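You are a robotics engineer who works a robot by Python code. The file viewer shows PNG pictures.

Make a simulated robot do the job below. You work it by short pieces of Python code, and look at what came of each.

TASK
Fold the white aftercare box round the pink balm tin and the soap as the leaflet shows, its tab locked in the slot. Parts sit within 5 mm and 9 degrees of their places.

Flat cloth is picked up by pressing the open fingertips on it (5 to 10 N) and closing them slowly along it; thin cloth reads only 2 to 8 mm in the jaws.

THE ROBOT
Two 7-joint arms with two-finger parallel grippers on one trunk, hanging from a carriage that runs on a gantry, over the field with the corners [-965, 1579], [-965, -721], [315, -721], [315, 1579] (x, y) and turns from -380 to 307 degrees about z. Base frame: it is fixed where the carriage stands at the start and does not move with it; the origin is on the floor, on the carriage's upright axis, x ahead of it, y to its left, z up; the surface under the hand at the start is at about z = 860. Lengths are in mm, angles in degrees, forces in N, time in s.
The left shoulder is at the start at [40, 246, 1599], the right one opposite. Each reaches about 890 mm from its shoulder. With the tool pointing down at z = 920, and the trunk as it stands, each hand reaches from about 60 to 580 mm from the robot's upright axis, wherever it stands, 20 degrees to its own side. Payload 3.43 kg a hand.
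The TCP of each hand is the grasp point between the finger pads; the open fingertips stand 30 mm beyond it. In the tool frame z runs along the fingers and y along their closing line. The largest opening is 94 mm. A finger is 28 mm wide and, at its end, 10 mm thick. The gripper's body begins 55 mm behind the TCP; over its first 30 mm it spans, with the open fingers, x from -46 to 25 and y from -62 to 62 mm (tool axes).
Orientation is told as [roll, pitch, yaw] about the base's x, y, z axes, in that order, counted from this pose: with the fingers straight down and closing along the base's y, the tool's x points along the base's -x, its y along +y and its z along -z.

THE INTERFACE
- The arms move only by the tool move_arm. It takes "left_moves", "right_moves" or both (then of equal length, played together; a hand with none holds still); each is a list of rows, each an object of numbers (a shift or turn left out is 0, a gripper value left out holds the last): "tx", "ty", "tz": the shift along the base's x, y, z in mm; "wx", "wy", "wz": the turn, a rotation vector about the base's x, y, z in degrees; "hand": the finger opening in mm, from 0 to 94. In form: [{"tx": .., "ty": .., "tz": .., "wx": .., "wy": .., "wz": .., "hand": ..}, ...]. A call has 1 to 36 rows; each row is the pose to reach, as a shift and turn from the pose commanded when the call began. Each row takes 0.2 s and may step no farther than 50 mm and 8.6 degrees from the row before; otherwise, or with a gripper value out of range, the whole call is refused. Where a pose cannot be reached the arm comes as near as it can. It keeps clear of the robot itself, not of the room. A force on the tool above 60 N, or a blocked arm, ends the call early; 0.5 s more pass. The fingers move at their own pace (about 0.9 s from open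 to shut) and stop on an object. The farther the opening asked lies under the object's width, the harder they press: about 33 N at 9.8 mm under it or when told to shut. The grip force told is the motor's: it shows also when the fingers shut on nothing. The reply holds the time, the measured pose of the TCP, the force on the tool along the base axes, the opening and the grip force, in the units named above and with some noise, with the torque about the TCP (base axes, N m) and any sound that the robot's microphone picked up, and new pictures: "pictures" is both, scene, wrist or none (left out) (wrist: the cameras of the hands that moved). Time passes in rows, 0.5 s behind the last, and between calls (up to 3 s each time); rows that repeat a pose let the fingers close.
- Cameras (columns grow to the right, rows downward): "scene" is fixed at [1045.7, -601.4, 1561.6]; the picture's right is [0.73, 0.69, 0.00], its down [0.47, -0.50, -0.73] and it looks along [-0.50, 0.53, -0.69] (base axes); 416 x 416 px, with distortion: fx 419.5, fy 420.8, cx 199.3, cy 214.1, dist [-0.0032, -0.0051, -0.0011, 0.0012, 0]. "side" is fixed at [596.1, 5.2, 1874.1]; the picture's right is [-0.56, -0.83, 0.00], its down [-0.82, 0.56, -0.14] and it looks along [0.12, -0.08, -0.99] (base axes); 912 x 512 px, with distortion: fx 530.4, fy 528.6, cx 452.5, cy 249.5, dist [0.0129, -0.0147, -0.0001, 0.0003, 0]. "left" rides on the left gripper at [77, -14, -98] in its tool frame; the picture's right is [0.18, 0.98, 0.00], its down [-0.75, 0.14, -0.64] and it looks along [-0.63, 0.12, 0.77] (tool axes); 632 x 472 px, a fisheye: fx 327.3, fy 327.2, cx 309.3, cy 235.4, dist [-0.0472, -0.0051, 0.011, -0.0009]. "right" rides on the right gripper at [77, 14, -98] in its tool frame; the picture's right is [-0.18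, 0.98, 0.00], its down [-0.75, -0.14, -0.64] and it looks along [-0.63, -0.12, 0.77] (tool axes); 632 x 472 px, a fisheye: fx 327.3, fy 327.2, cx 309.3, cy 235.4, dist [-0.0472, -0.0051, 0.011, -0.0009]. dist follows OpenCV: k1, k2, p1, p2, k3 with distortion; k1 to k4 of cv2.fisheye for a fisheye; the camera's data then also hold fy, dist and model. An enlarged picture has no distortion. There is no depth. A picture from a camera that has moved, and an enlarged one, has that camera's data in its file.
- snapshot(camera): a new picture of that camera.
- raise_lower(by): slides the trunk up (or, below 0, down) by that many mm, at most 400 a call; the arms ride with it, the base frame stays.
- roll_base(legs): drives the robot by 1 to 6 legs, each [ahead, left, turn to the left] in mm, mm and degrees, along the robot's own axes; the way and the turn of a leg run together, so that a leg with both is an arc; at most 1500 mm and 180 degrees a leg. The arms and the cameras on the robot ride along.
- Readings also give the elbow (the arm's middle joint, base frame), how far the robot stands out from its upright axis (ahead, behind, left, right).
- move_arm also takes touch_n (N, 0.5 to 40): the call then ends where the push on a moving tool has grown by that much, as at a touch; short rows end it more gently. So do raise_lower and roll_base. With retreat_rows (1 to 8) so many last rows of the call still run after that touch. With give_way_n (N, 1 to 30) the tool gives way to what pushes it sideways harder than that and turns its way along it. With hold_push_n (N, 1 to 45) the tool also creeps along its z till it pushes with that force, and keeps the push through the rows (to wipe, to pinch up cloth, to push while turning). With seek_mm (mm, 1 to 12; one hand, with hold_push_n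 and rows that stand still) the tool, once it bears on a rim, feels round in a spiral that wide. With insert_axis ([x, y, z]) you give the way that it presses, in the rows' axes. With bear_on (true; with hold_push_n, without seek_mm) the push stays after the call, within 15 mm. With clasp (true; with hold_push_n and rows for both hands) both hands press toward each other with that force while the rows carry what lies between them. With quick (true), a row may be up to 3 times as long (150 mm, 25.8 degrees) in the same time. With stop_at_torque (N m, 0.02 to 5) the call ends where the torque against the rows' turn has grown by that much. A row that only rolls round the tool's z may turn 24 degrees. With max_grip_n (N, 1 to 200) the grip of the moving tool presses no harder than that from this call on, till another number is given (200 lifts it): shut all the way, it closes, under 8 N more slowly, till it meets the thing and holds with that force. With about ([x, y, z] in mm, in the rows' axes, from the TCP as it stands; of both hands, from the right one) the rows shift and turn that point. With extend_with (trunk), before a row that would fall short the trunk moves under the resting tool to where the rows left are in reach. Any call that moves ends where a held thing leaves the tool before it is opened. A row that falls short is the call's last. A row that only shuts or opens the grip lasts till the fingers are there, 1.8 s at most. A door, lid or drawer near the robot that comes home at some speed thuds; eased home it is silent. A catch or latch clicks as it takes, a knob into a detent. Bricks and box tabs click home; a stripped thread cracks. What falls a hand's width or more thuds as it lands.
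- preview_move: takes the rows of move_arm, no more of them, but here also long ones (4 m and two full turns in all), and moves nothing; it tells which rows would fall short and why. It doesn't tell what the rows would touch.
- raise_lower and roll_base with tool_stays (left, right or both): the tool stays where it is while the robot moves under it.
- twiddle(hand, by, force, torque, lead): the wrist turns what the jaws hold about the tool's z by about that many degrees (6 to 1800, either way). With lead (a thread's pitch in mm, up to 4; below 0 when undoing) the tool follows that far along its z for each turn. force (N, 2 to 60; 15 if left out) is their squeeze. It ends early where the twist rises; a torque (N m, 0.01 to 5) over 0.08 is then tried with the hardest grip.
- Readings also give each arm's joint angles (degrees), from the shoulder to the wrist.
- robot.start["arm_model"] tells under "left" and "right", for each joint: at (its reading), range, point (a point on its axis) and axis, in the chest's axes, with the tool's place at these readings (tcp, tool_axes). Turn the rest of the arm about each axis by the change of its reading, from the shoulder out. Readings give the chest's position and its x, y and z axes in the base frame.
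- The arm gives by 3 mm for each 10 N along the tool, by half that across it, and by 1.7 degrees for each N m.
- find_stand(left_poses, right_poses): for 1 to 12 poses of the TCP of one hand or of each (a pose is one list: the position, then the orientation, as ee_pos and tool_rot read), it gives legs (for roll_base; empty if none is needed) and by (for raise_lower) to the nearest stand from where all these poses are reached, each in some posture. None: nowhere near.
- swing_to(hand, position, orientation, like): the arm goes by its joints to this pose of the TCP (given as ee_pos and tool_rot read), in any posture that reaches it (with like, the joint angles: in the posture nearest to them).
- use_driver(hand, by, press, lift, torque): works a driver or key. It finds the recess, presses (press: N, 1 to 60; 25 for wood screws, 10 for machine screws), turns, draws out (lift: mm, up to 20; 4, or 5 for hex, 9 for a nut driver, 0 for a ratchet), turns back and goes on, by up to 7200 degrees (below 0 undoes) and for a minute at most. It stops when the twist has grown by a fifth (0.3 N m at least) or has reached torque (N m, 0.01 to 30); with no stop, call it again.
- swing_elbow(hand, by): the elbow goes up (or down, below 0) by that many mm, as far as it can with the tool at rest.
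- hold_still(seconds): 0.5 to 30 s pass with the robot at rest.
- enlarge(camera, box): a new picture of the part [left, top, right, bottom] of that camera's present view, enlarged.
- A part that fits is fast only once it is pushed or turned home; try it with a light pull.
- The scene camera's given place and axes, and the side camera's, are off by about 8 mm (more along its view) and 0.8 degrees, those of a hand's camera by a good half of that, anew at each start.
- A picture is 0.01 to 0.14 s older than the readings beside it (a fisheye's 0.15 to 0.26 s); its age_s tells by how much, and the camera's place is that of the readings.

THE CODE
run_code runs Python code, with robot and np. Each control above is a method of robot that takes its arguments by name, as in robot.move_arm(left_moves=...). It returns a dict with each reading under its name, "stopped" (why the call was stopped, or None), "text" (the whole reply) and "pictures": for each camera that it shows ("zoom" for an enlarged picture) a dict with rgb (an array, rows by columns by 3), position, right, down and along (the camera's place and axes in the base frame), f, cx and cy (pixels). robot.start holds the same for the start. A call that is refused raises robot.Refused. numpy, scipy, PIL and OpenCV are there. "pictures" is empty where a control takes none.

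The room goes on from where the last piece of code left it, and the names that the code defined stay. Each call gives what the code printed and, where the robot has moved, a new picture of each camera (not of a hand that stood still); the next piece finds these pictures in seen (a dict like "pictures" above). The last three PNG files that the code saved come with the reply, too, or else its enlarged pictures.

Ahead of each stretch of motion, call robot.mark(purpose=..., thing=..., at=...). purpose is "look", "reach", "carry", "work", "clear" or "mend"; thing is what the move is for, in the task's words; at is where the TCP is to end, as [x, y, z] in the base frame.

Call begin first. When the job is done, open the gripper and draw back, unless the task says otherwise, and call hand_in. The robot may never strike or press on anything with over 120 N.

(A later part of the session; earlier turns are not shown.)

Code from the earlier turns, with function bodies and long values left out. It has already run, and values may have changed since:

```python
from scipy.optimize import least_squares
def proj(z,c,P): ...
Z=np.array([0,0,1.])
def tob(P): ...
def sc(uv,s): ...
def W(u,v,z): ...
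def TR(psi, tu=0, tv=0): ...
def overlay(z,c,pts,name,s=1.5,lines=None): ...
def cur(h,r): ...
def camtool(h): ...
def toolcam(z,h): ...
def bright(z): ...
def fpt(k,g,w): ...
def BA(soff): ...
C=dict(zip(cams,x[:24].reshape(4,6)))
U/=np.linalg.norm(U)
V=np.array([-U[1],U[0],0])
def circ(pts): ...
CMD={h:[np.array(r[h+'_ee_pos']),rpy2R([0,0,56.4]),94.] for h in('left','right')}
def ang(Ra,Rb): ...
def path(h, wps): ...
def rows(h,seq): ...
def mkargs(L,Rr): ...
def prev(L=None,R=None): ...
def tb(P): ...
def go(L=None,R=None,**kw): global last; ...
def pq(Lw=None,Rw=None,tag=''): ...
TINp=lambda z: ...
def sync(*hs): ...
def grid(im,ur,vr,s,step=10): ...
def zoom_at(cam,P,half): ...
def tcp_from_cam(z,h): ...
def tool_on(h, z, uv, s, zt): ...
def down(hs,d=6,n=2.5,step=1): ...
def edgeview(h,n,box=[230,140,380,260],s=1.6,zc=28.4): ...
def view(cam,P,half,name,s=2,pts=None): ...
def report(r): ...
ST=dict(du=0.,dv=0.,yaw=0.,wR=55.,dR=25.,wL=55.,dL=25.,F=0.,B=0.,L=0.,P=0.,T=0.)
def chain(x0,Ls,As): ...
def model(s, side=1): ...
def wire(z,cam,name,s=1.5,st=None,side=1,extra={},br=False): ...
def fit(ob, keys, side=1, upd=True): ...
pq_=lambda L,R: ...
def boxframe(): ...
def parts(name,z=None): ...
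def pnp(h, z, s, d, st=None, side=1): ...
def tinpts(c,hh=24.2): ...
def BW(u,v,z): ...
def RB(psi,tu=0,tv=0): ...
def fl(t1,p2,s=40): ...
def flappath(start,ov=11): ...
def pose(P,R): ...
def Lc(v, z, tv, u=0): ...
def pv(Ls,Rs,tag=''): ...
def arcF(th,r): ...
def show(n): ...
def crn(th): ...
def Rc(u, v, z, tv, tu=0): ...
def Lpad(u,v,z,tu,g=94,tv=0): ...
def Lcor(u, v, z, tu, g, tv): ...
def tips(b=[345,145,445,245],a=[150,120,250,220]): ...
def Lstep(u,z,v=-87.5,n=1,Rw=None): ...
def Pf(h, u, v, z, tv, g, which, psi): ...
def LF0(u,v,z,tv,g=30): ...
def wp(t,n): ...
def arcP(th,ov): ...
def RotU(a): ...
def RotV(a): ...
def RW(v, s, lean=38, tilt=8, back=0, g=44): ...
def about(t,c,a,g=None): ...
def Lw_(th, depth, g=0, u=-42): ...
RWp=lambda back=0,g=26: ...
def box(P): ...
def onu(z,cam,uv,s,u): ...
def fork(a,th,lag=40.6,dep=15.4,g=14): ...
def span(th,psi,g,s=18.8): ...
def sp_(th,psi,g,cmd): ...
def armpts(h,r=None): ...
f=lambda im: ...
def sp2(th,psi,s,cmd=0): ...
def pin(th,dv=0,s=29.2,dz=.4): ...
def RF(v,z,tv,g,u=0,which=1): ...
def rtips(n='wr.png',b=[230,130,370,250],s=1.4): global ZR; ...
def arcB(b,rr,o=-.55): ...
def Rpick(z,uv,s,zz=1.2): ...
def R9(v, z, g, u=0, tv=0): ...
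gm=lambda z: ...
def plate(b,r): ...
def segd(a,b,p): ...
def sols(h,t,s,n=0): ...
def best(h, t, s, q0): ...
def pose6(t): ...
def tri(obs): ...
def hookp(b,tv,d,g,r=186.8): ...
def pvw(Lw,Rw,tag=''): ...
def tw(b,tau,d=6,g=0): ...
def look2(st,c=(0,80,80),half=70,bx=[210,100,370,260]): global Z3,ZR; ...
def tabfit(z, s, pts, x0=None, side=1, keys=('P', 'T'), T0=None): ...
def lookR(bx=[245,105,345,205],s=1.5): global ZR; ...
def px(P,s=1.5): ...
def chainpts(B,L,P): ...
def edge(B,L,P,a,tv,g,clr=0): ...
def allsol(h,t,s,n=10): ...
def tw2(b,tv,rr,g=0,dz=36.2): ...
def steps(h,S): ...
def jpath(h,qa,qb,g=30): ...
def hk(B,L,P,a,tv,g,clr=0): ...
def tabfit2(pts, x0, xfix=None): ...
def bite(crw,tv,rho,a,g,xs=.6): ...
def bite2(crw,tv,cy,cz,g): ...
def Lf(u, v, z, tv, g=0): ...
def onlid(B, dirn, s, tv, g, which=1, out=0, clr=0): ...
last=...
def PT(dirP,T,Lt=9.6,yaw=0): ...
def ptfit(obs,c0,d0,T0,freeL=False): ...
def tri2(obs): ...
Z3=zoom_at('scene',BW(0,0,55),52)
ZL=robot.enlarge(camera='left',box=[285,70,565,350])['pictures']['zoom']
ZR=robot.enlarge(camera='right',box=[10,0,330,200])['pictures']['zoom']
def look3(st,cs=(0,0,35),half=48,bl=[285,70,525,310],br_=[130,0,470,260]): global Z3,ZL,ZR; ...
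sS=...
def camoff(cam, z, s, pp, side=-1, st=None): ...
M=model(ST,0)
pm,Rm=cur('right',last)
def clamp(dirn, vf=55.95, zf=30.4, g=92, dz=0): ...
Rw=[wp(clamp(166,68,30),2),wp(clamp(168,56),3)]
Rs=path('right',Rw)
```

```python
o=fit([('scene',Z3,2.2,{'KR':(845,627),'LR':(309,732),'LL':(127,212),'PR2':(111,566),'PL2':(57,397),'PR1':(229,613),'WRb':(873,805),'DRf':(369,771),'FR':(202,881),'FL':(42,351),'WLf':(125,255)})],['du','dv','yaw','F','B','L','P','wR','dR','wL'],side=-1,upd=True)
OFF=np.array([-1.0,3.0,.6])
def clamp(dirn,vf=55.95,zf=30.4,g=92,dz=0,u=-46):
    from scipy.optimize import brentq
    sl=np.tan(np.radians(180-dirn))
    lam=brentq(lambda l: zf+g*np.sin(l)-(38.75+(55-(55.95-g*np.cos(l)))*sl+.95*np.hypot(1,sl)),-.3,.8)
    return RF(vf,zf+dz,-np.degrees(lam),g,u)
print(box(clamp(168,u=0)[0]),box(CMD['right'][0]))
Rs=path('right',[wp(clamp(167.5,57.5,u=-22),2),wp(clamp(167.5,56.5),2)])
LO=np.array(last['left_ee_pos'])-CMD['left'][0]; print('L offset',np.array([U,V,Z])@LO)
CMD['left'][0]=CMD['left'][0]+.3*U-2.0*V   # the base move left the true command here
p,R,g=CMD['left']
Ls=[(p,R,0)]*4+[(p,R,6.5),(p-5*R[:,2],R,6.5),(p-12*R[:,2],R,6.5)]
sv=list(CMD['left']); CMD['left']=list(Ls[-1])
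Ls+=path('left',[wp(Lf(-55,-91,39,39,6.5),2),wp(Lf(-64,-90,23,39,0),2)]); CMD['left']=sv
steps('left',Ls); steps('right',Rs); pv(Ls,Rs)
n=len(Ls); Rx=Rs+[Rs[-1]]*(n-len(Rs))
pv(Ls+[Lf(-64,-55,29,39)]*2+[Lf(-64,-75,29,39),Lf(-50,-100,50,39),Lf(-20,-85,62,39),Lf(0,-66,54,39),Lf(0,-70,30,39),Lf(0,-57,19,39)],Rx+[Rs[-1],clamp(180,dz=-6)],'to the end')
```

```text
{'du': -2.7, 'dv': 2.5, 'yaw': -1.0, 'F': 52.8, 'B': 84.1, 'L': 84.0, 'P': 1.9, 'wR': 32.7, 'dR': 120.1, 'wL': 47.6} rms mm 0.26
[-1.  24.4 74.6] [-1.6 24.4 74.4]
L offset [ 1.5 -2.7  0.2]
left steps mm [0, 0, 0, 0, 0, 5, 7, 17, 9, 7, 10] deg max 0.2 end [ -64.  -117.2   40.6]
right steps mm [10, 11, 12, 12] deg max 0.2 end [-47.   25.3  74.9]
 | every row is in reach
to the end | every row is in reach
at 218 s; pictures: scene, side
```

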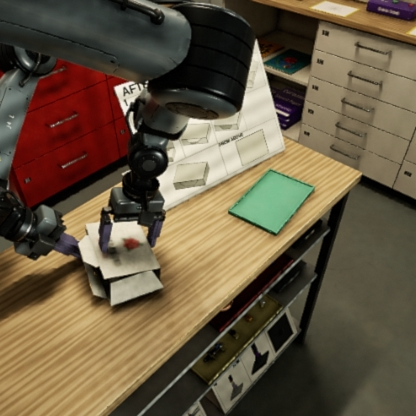

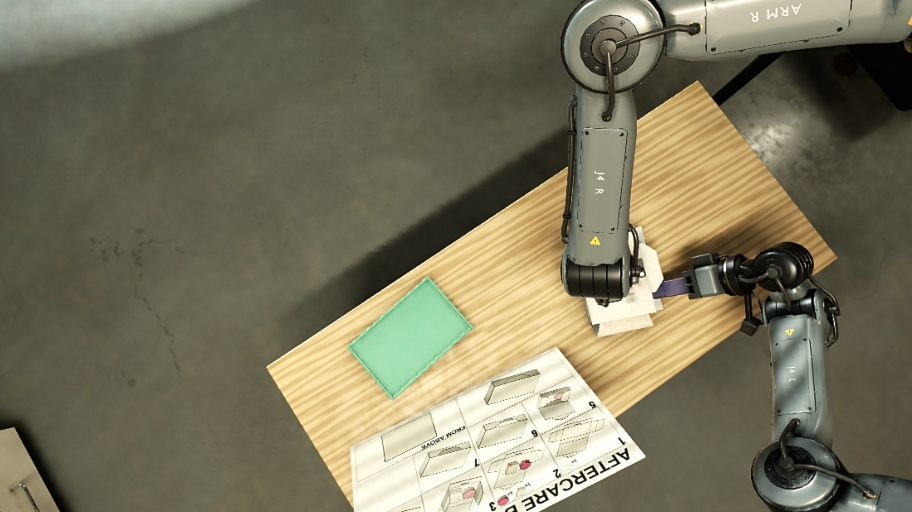

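```python
OFF=np.array([-1.0,-.3,.6])
Rs=path('right',[wp(clamp(167.5,60.5,u=-22),2),wp(clamp(167.5,58.5,u=-44),2),wp(clamp(167.5,55.7),1),wp(clamp(167.5,55.7),1)])
Ls=[Ls[0]]*2+Ls
steps('right',Rs)
robot.mark(purpose='work',thing='back wall and front wall of the aftercare box',at=list(Ls[-1][0]))
r=go(Ls,Rs)
look3(dict(ST,B=89,L=79,P=1),bl=[220,60,540,380])
```

```text
right steps mm [11, 11, 13, 9, 3, 0] deg max 0.2 end [-47.   21.2  74.9]
t 221.6 stopped: None
  left box [ -70.8 -112.9   41. ] err [-2.   0.6  0.3] aerr 0.8 F [0.32, 0.02, 0.2] open 0.0 grip 25.8 q [  36   -6 -147   88   48  -93    7]
  right box [-48.1  24.6  75.9] err [1.2 0.1 0.9] aerr 0.4 F [0.67, -0.06, 1.1] open 92.1 grip 0.6 q [  68   14 -120   91  -58   -5   78]
  ['stops so far: 2']
at 222 s; pictures: scene, right, left, side, b.png, wl.png, wr.png
```

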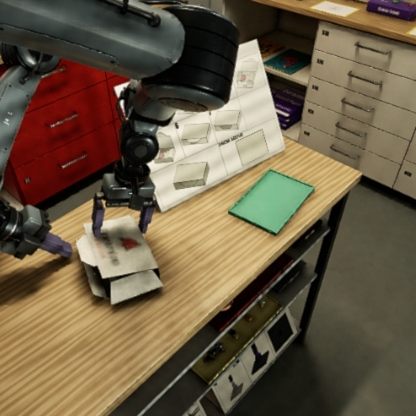

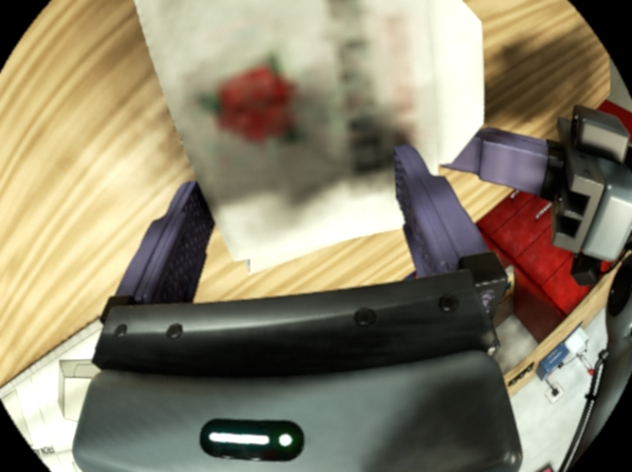

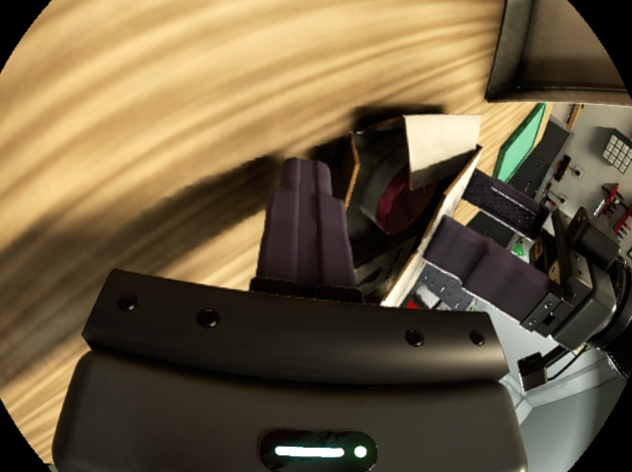

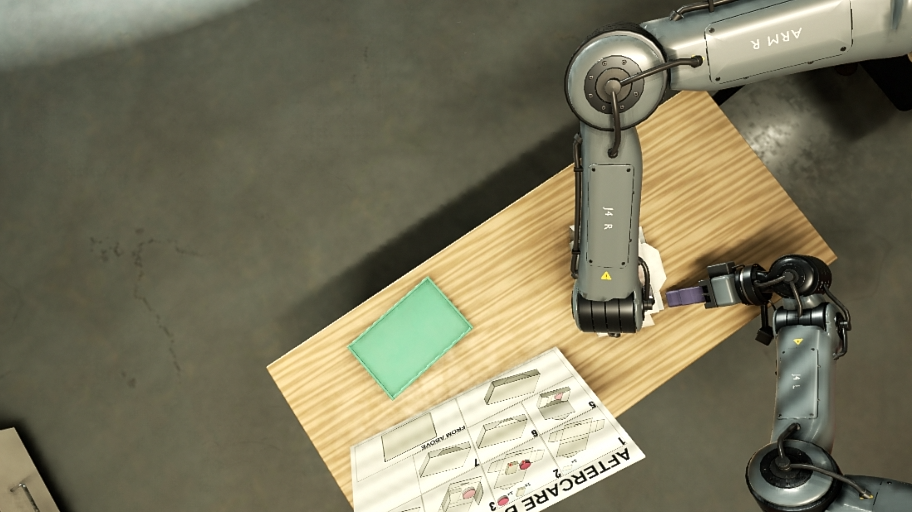

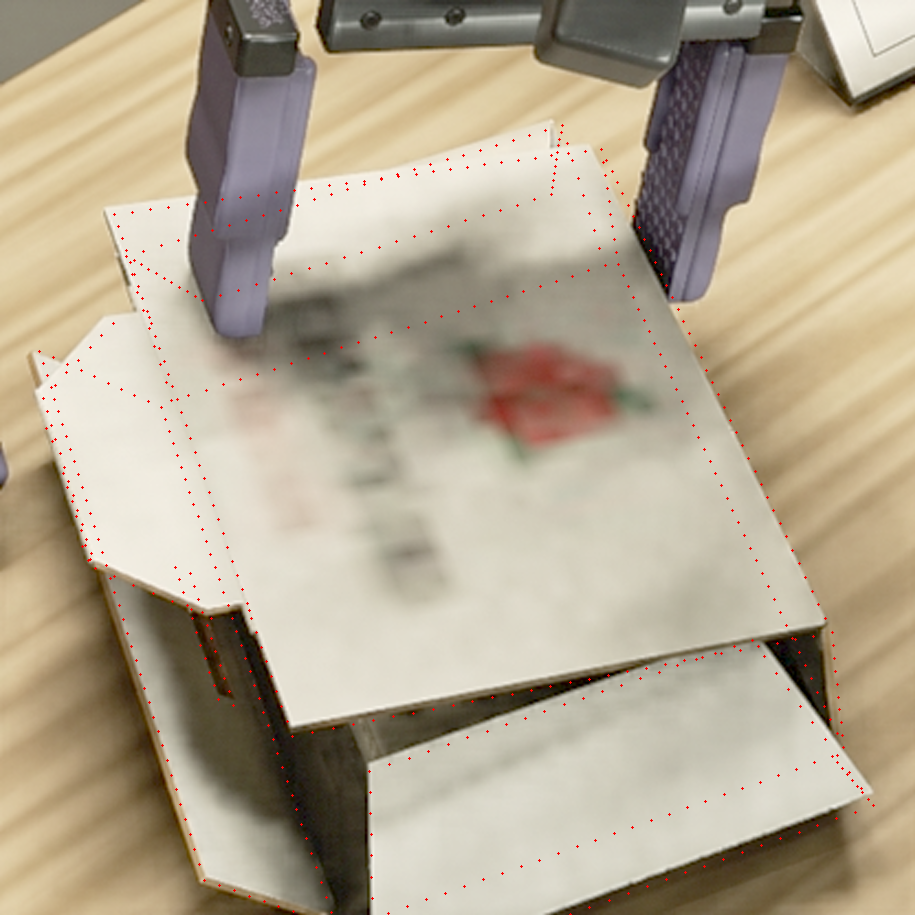

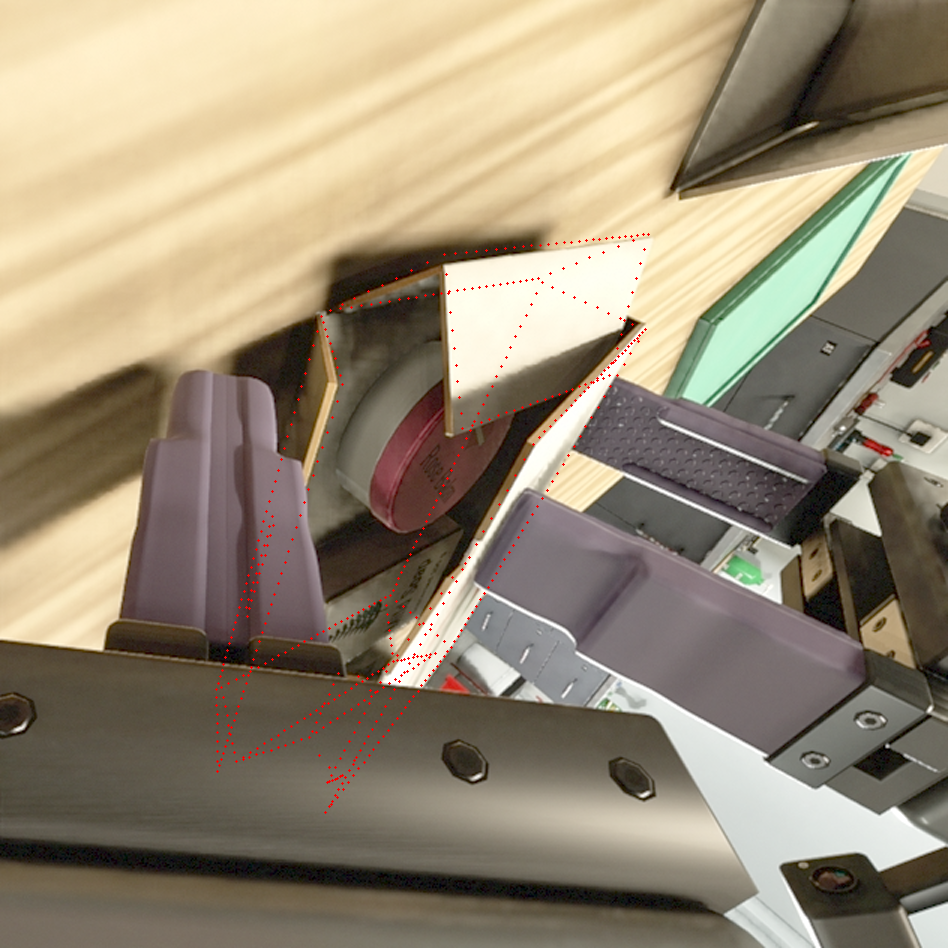

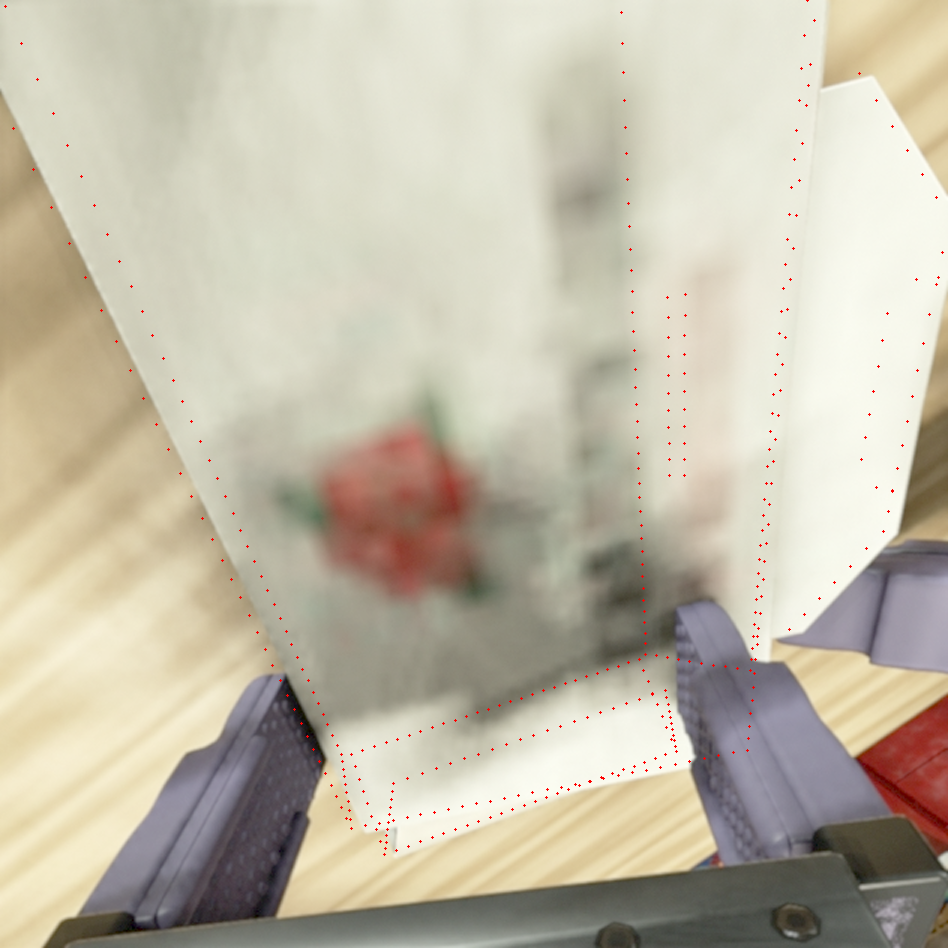

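```python
ST.update(B=90,L=78)
o=fit([('scene',Z3,2.2,{'KR':(826,623),'KL':(590,147),'LR':(291,728),'LL':(105,210),'PR2':(91,561),'PL2':(37,392),'PR1':(209,609),'WRb':(871,792),'DRf':(368,763),'FR':(202,881),'FL':(30,355),'WLb':(554,122)})],['du','dv','yaw','F','B','L','P','wR','dR','wL'],side=-1,upd=True)
oL_=camoff('left',ZL,1.5,{'KL':(644,325),'LL':(537,446),'FL':(327,382),'GL':(316,316),'WLf':(445,267),'WLb':(649,238)})
pm,Rm=cur('right',last); print('R near edge',box(pm+Rm@np.array([0,46,30.8])),'far edge',box(pm+Rm@np.array([0,-46,30.8])))
pm,Rm=cur('left',last); yf=Rm[:,1]*np.sign(Rm[:,1]@V); print('L forward edge',box(pm+30.8*Rm[:,2]+10*yf), box(CMD['left'][0]+30.8*Rm[:,2]+10*yf))
```

```text
{'du': -4.1, 'dv': 1.9, 'yaw': -0.3, 'F': 51.2, 'B': 89.6, 'L': 77.7, 'P': 0.8, 'wR': 34.4, 'dR': 119.3, 'wL': 54.1} rms mm 0.18
left offset [-0.2 -0.9 -0.1] rms 0.60
R near edge [-44.8 -30.7  60.5] far edge [-43.8  56.9  32.5]
L forward edge [-65.5 -88.2  23. ] [-63.5 -88.8  22.7]
at 222 s; pictures: none, as the robot has not moved
```

```python
Ls=path('left',[wp(Lf(-62.5,-77,24,38),1),wp(Lf(-62.5,-66,28,38),2),wp(Lf(-62.5,-55.3,28.5,38),3)])
steps('left',Ls); pv(Ls,None)
robot.mark(purpose='work',thing='front wall of the aftercare box',at=list(Ls[-1][0]))
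r=go(Ls,None)
look3(dict(ST,F=90),bl=[220,60,480,320])
```

```text
left steps mm [12, 7, 5, 4, 4, 3] deg max 1.2 end [-62.5 -82.1  46.6]
 | every row is in reach
t 223.3 stopped: None
  left box [-66.8 -80.1  47. ] err [ 0.2 -0.1  0.4] aerr 0.4 F [1.37, -1.29, 1.6] open 0.0 grip 26.2 q [  37   -2 -140   90   46  -91    3]
  right box [-48.   24.7  75.8] err [1.3 0.2 0.8] aerr 0.4 F [-0.38, 1.25, 0.8] open 92.1 grip 0.3 q [  68   14 -120   91  -58   -5   78]
  ['stops so far: 2']
at 223 s; pictures: scene, left, side, b.png, wl.png, wr.png
```

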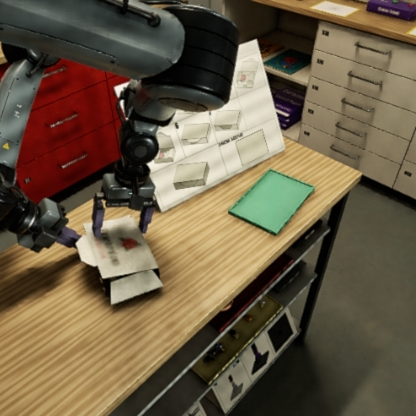

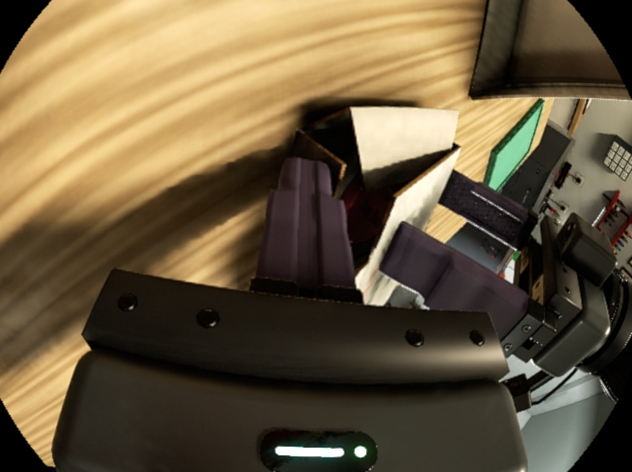

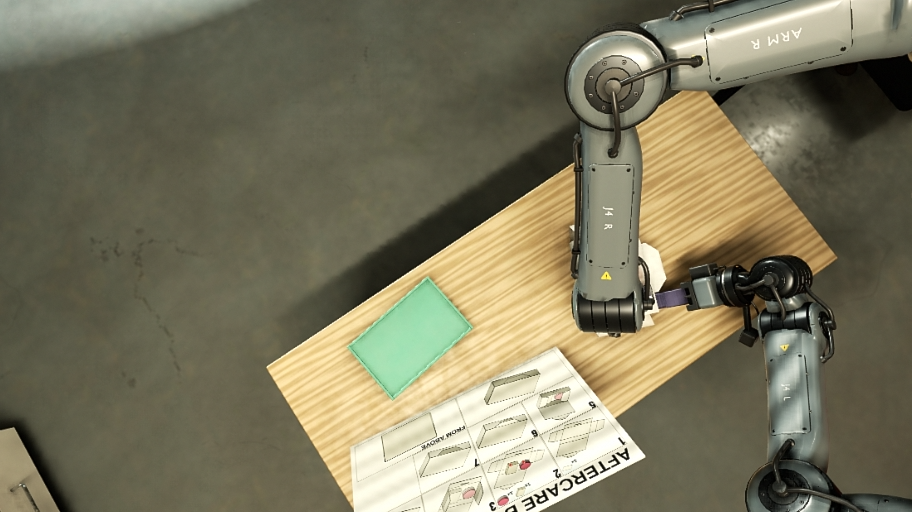

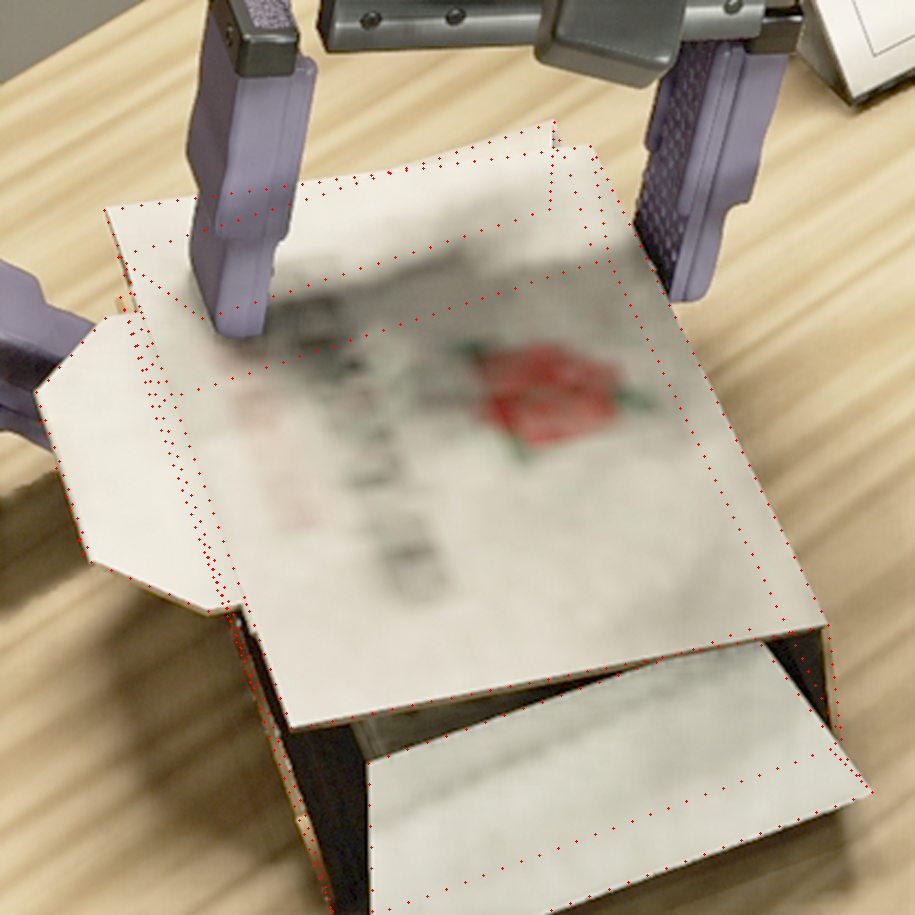

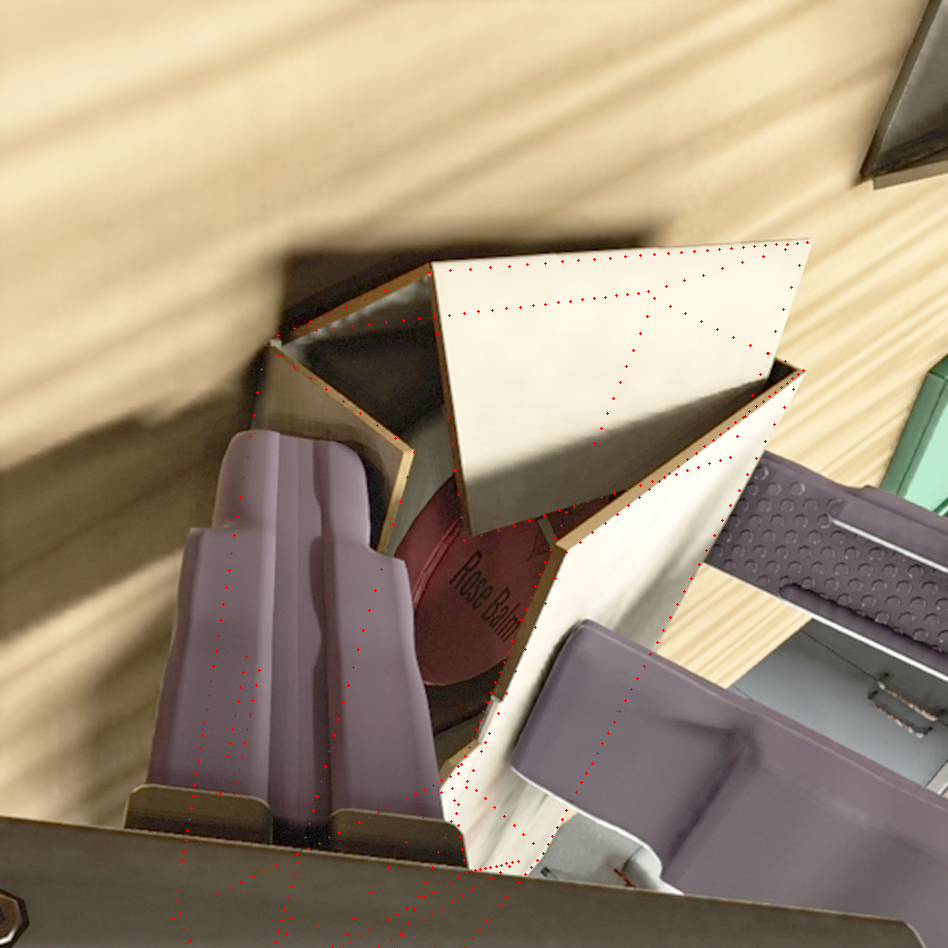

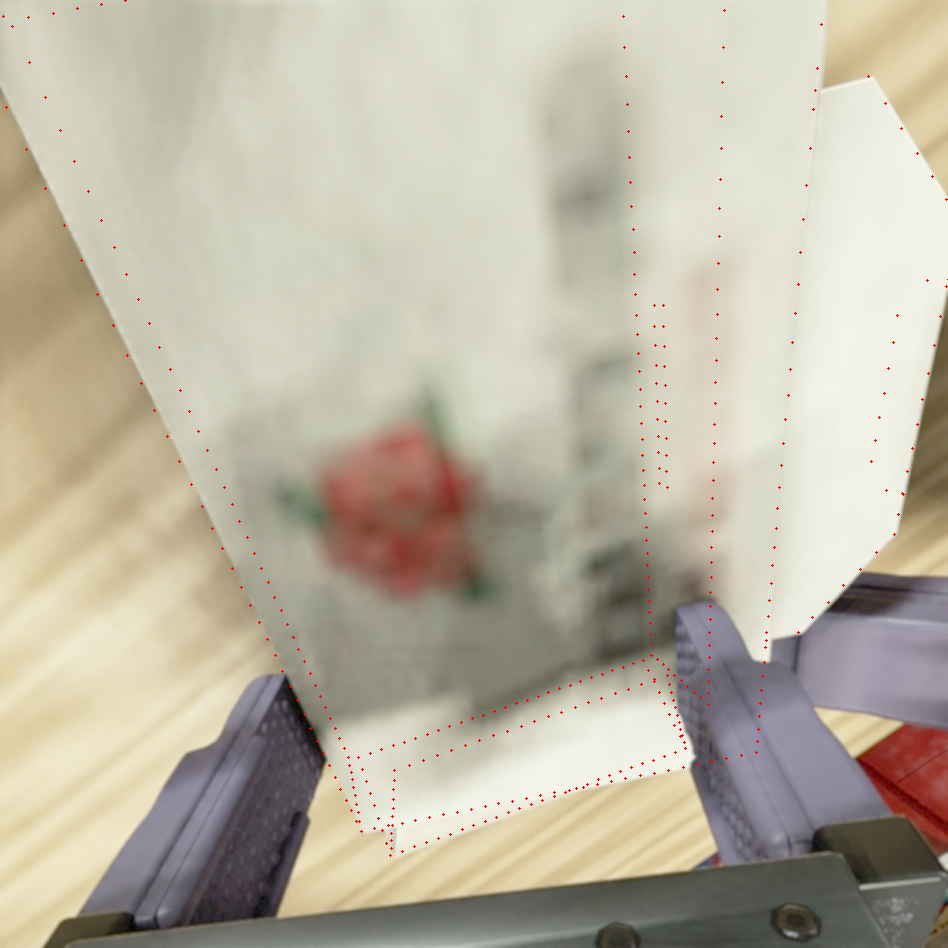

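```python
OFF=np.array([-2.5,-.5,.6]); print(box(clamp(167.5,55.7,u=-43.5)[0]),box(CMD['right'][0]))
cl=lambda d_,dz=0,vf=55.9: clamp(d_,vf,dz=dz,u=-43.5)
Rs=[cl(169.5),cl(172.5),cl(175.5),cl(178),cl(180,-.5),cl(180.5,-2.5),cl(180.5,-4.3),cl(180.5,-4.3),cl(180.5,-4.3)]
steps('right',Rs); pv(None,Rs)
robot.mark(purpose='work',thing='lid of the aftercare box',at=list(Rs[-1][0]))
r=go(None,Rs)
look3(dict(ST,F=90,B=90,L=90.5,P=0),bl=[220,60,480,320])
```

```text
[-46.   21.   74.9] [-45.3  22.4  74.9]
right steps mm [3, 3, 3, 2, 2, 2, 2, 0, 0] deg max 2.9 end [-46.   12.4  62. ]
 | every row is in reach
t 225.1 stopped: None
  left box [-66.2 -80.7  47.7] err [ 0.8 -0.8  1.1] aerr 0.4 Fmean [0.11, -2.21, 0.78] open 0.0 grip 25.8 q [  37   -2 -140   89   46  -90    3]
  right box [-49.3  13.8  64.9] err [ 0.7 -0.8  2.8] aerr 0.6 Fmean [0.83, 1.16, 11.15] open 92.3 grip 1.4 q [  67   14 -124   98  -54  -21   84]
  ['stops so far: 2']
at 225 s; pictures: scene, right, side, b.png, wl.png, wr.png
```

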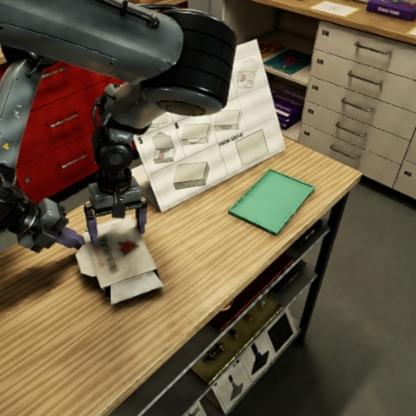

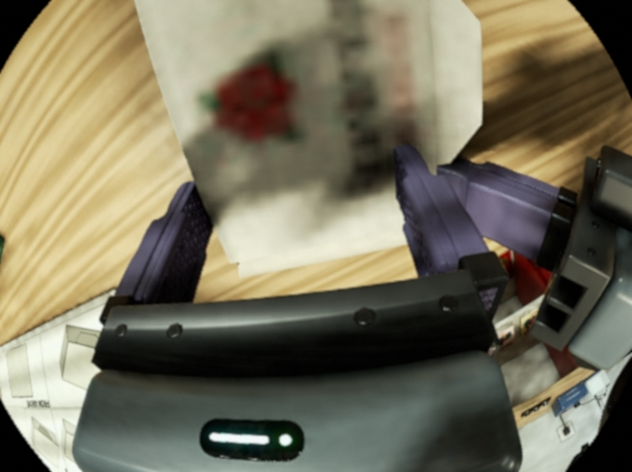

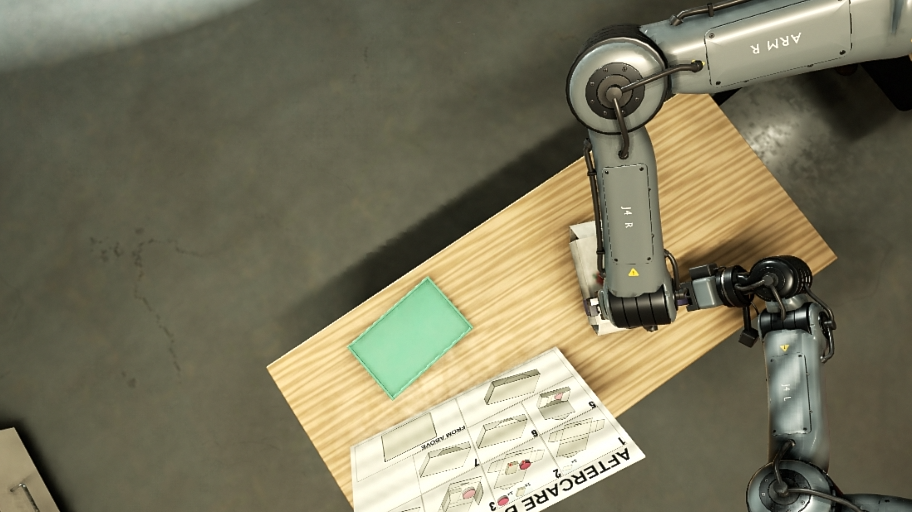

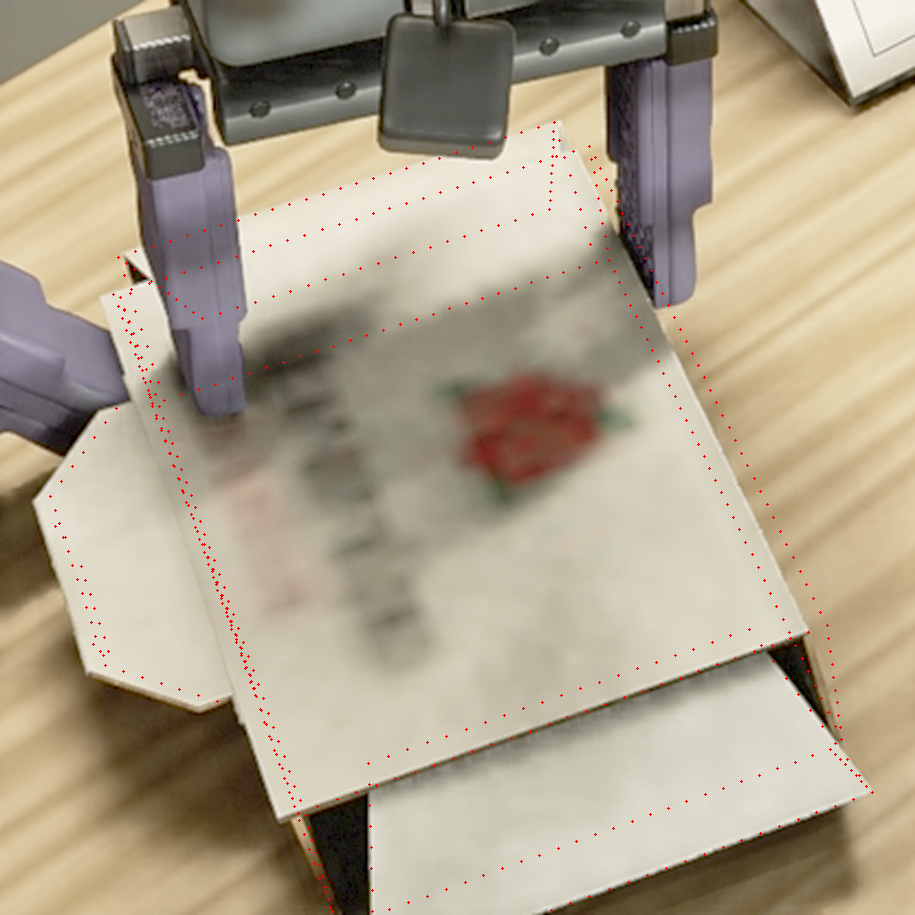

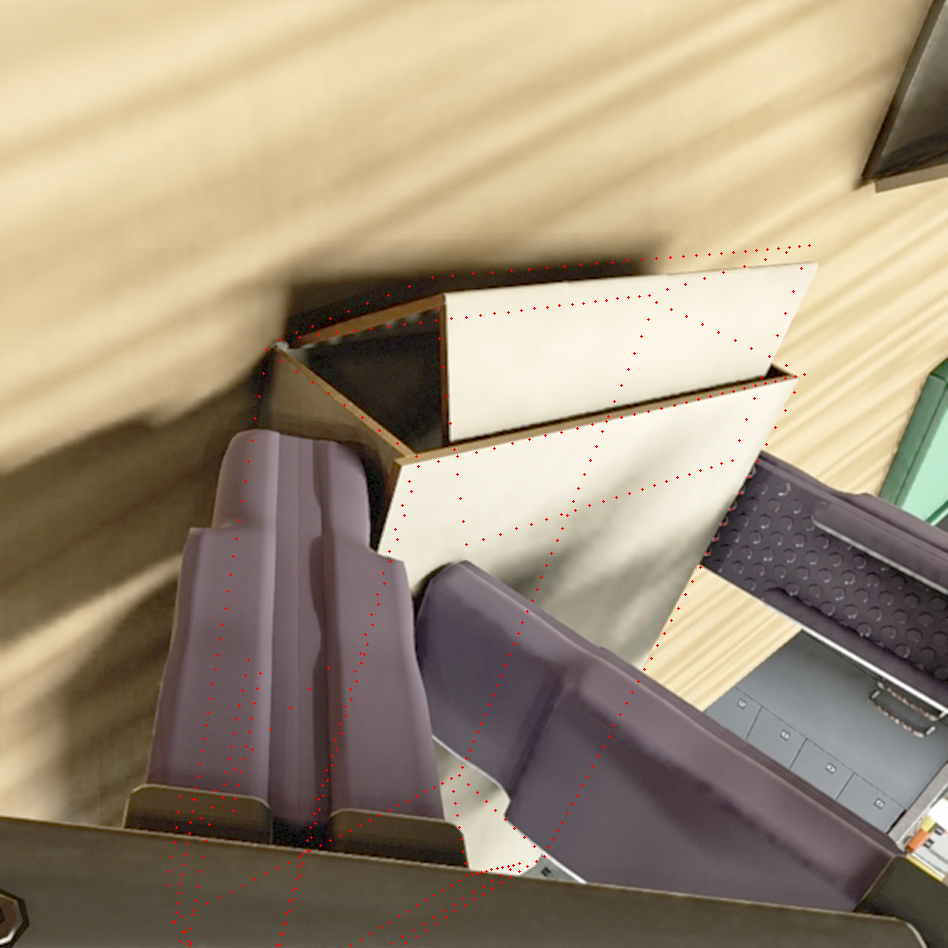

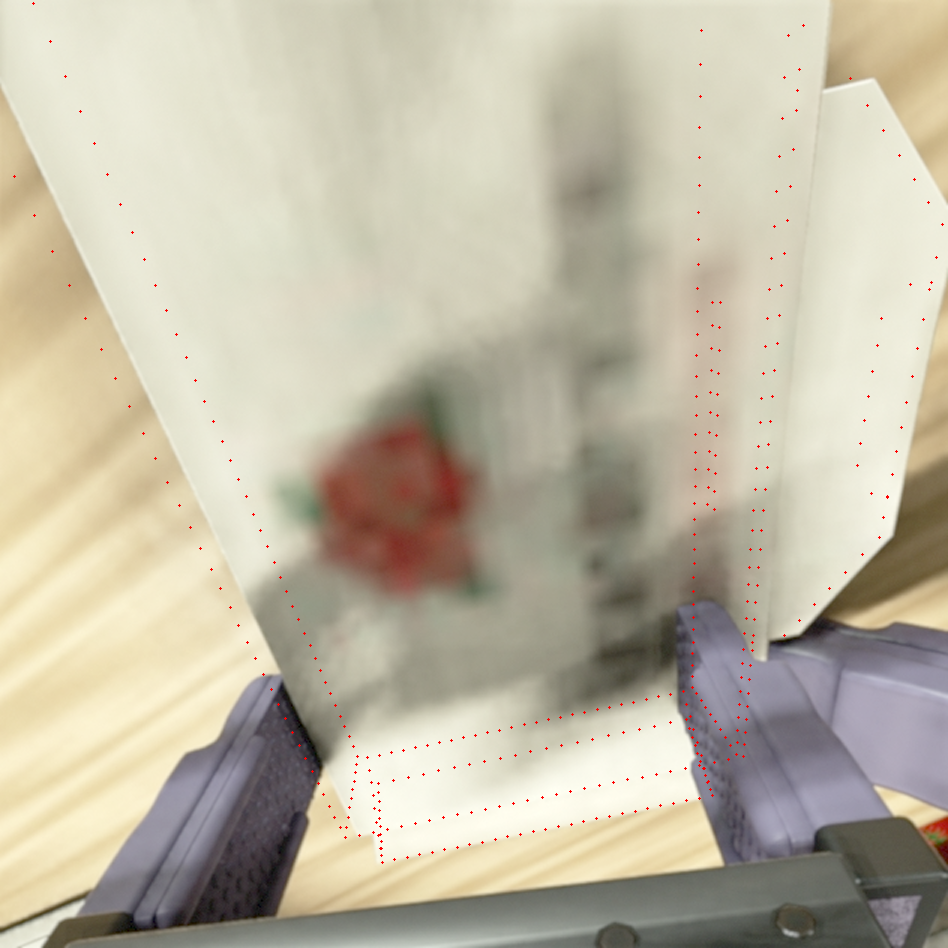

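```python
ST.update(B=95,L=85.5,F=90,P=0)
o=fit([('scene',Z3,2.2,{'KR':(808,633),'LR':(279,819),'LL':(101,299),'PR2':(89,670),'PL2':(34,501),'PR1':(198,708),'WRb':(872,791),'WLb':(560,121),'WLf':(122,255)}),('left',ZL,1.5,{'KL':(798,377),'LL':(402,464),'GL':(276,348),'WLf':(446,294),'WLb':(818,263)})],['du','dv','yaw','B','L','P','wR','wL'],side=-1,upd=True)
M=model(ST,0); print({k:np.round(box(M[k]),1).tolist() for k in('KR','LR','PR2')})
Hp=np.array([-57.4,37.9])
def Pfold(p_,r_=None,u=0,tv=38,clr=0,Hp=Hp):
    a_=np.radians(p_); e=np.array([-np.cos(a_),-np.sin(a_)]); n=np.array([-np.sin(a_),np.cos(a_)]); t_=np.radians(tv)
    E=Hp+26.5*e+(.95+clr)*n+10*np.array([np.cos(t_),np.sin(t_)]) if r_ is None else Hp+r_*e+(.95+clr)*n
    return Lf(u,E[0],E[1],tv)
p,R,g=CMD['right']; vb=BW(0,1,0)-BW(0,0,0)
Rs=[(p+d_*vb-z_*Z,R,g) for d_,z_ in((1,.5),(2.4,.8),(3.8,.9),(4.2,.9))]
Lw=[wp(Lf(-63,-68,38,38),2),wp(Lf(-58,-76,57,38),2),wp(Lf(-25,-77,59,38),2),wp(Pfold(0,clr=6),2)]
Ls=[tuple(CMD['left'])]*2+path('left',Lw); steps('left',Ls); pv(Ls,Rs)
pv(Ls+[Pfold(0),Pfold(20),Pfold(38),Pfold(55,17.5),Pfold(70,18.5),Pfold(93,19)],Rs)
```

```text
{'du': -4.4, 'dv': 2.7, 'yaw': -0.6, 'B': 96.3, 'L': 84.4, 'P': 0.0, 'wR': 34.7, 'wL': 59.2} rms mm 0.35
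{'KR': [80.2, 50.8, 38.5], 'LR': [80.2, -61.4, 37.1], 'PR2': [26.0, -87.9, 36.8]}
left steps mm [0, 0, 7, 8, 12, 10, 14, 19, 14, 13] deg max 0.2 end [   0.  -102.9   69.1]
 | every row is in reach
 | every row is in reach
at 225 s; pictures: scene, side
```

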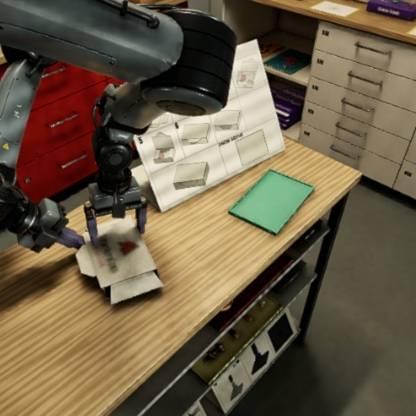

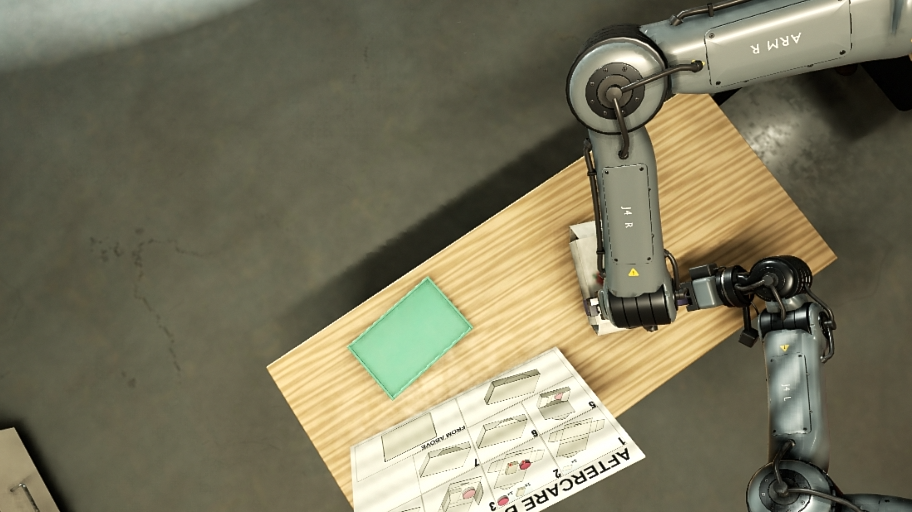

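```python
pl,Rl,gl=CMD['left']
Rs=[(p+d_*vb-z_*Z,R,g) for d_,z_ in((1.5,.6),(3.5,1.0),(5.2,1.2),(5.2,1.2))]
Ls=[(pl+d_*vb,Rl,gl) for d_ in(.8,2,3,3)]
sv=list(CMD['left']); CMD['left']=list(Ls[-1]); Ls+=path('left',Lw); CMD['left']=sv
steps('left',Ls)
robot.mark(purpose='reach',thing='lid flap of the aftercare box',at=list(Ls[-1][0]))
r=go(Ls,Rs)
look3(dict(ST,F=93,B=90,L=90.5,P=0),bl=[200,40,480,320])
```

```text
left steps mm [1, 1, 1, 0, 9, 9, 12, 10, 14, 19, 14, 13] deg max 0.2 end [   0.  -102.9   69.1]
t 228.1 stopped: None
  left box [ -5.7 -99.6  69.8] err [-0.3  0.5  0.6] aerr 0.5 F [0.28, -0.43, 0.6] open 0.0 grip 25.8 q [  34   -8 -135   86   37  -94    6]
  right box [-49.8  16.7  64.2] err [ 0.1 -3.1  3.3] aerr 1.2 F [1.86, -1.74, 11.9] open 92.4 grip 1.7 q [  67   14 -124   97  -54  -20   83]
  ['stops so far: 2']
at 228 s; pictures: scene, right, left, side, b.png, wl.png, wr.png
```

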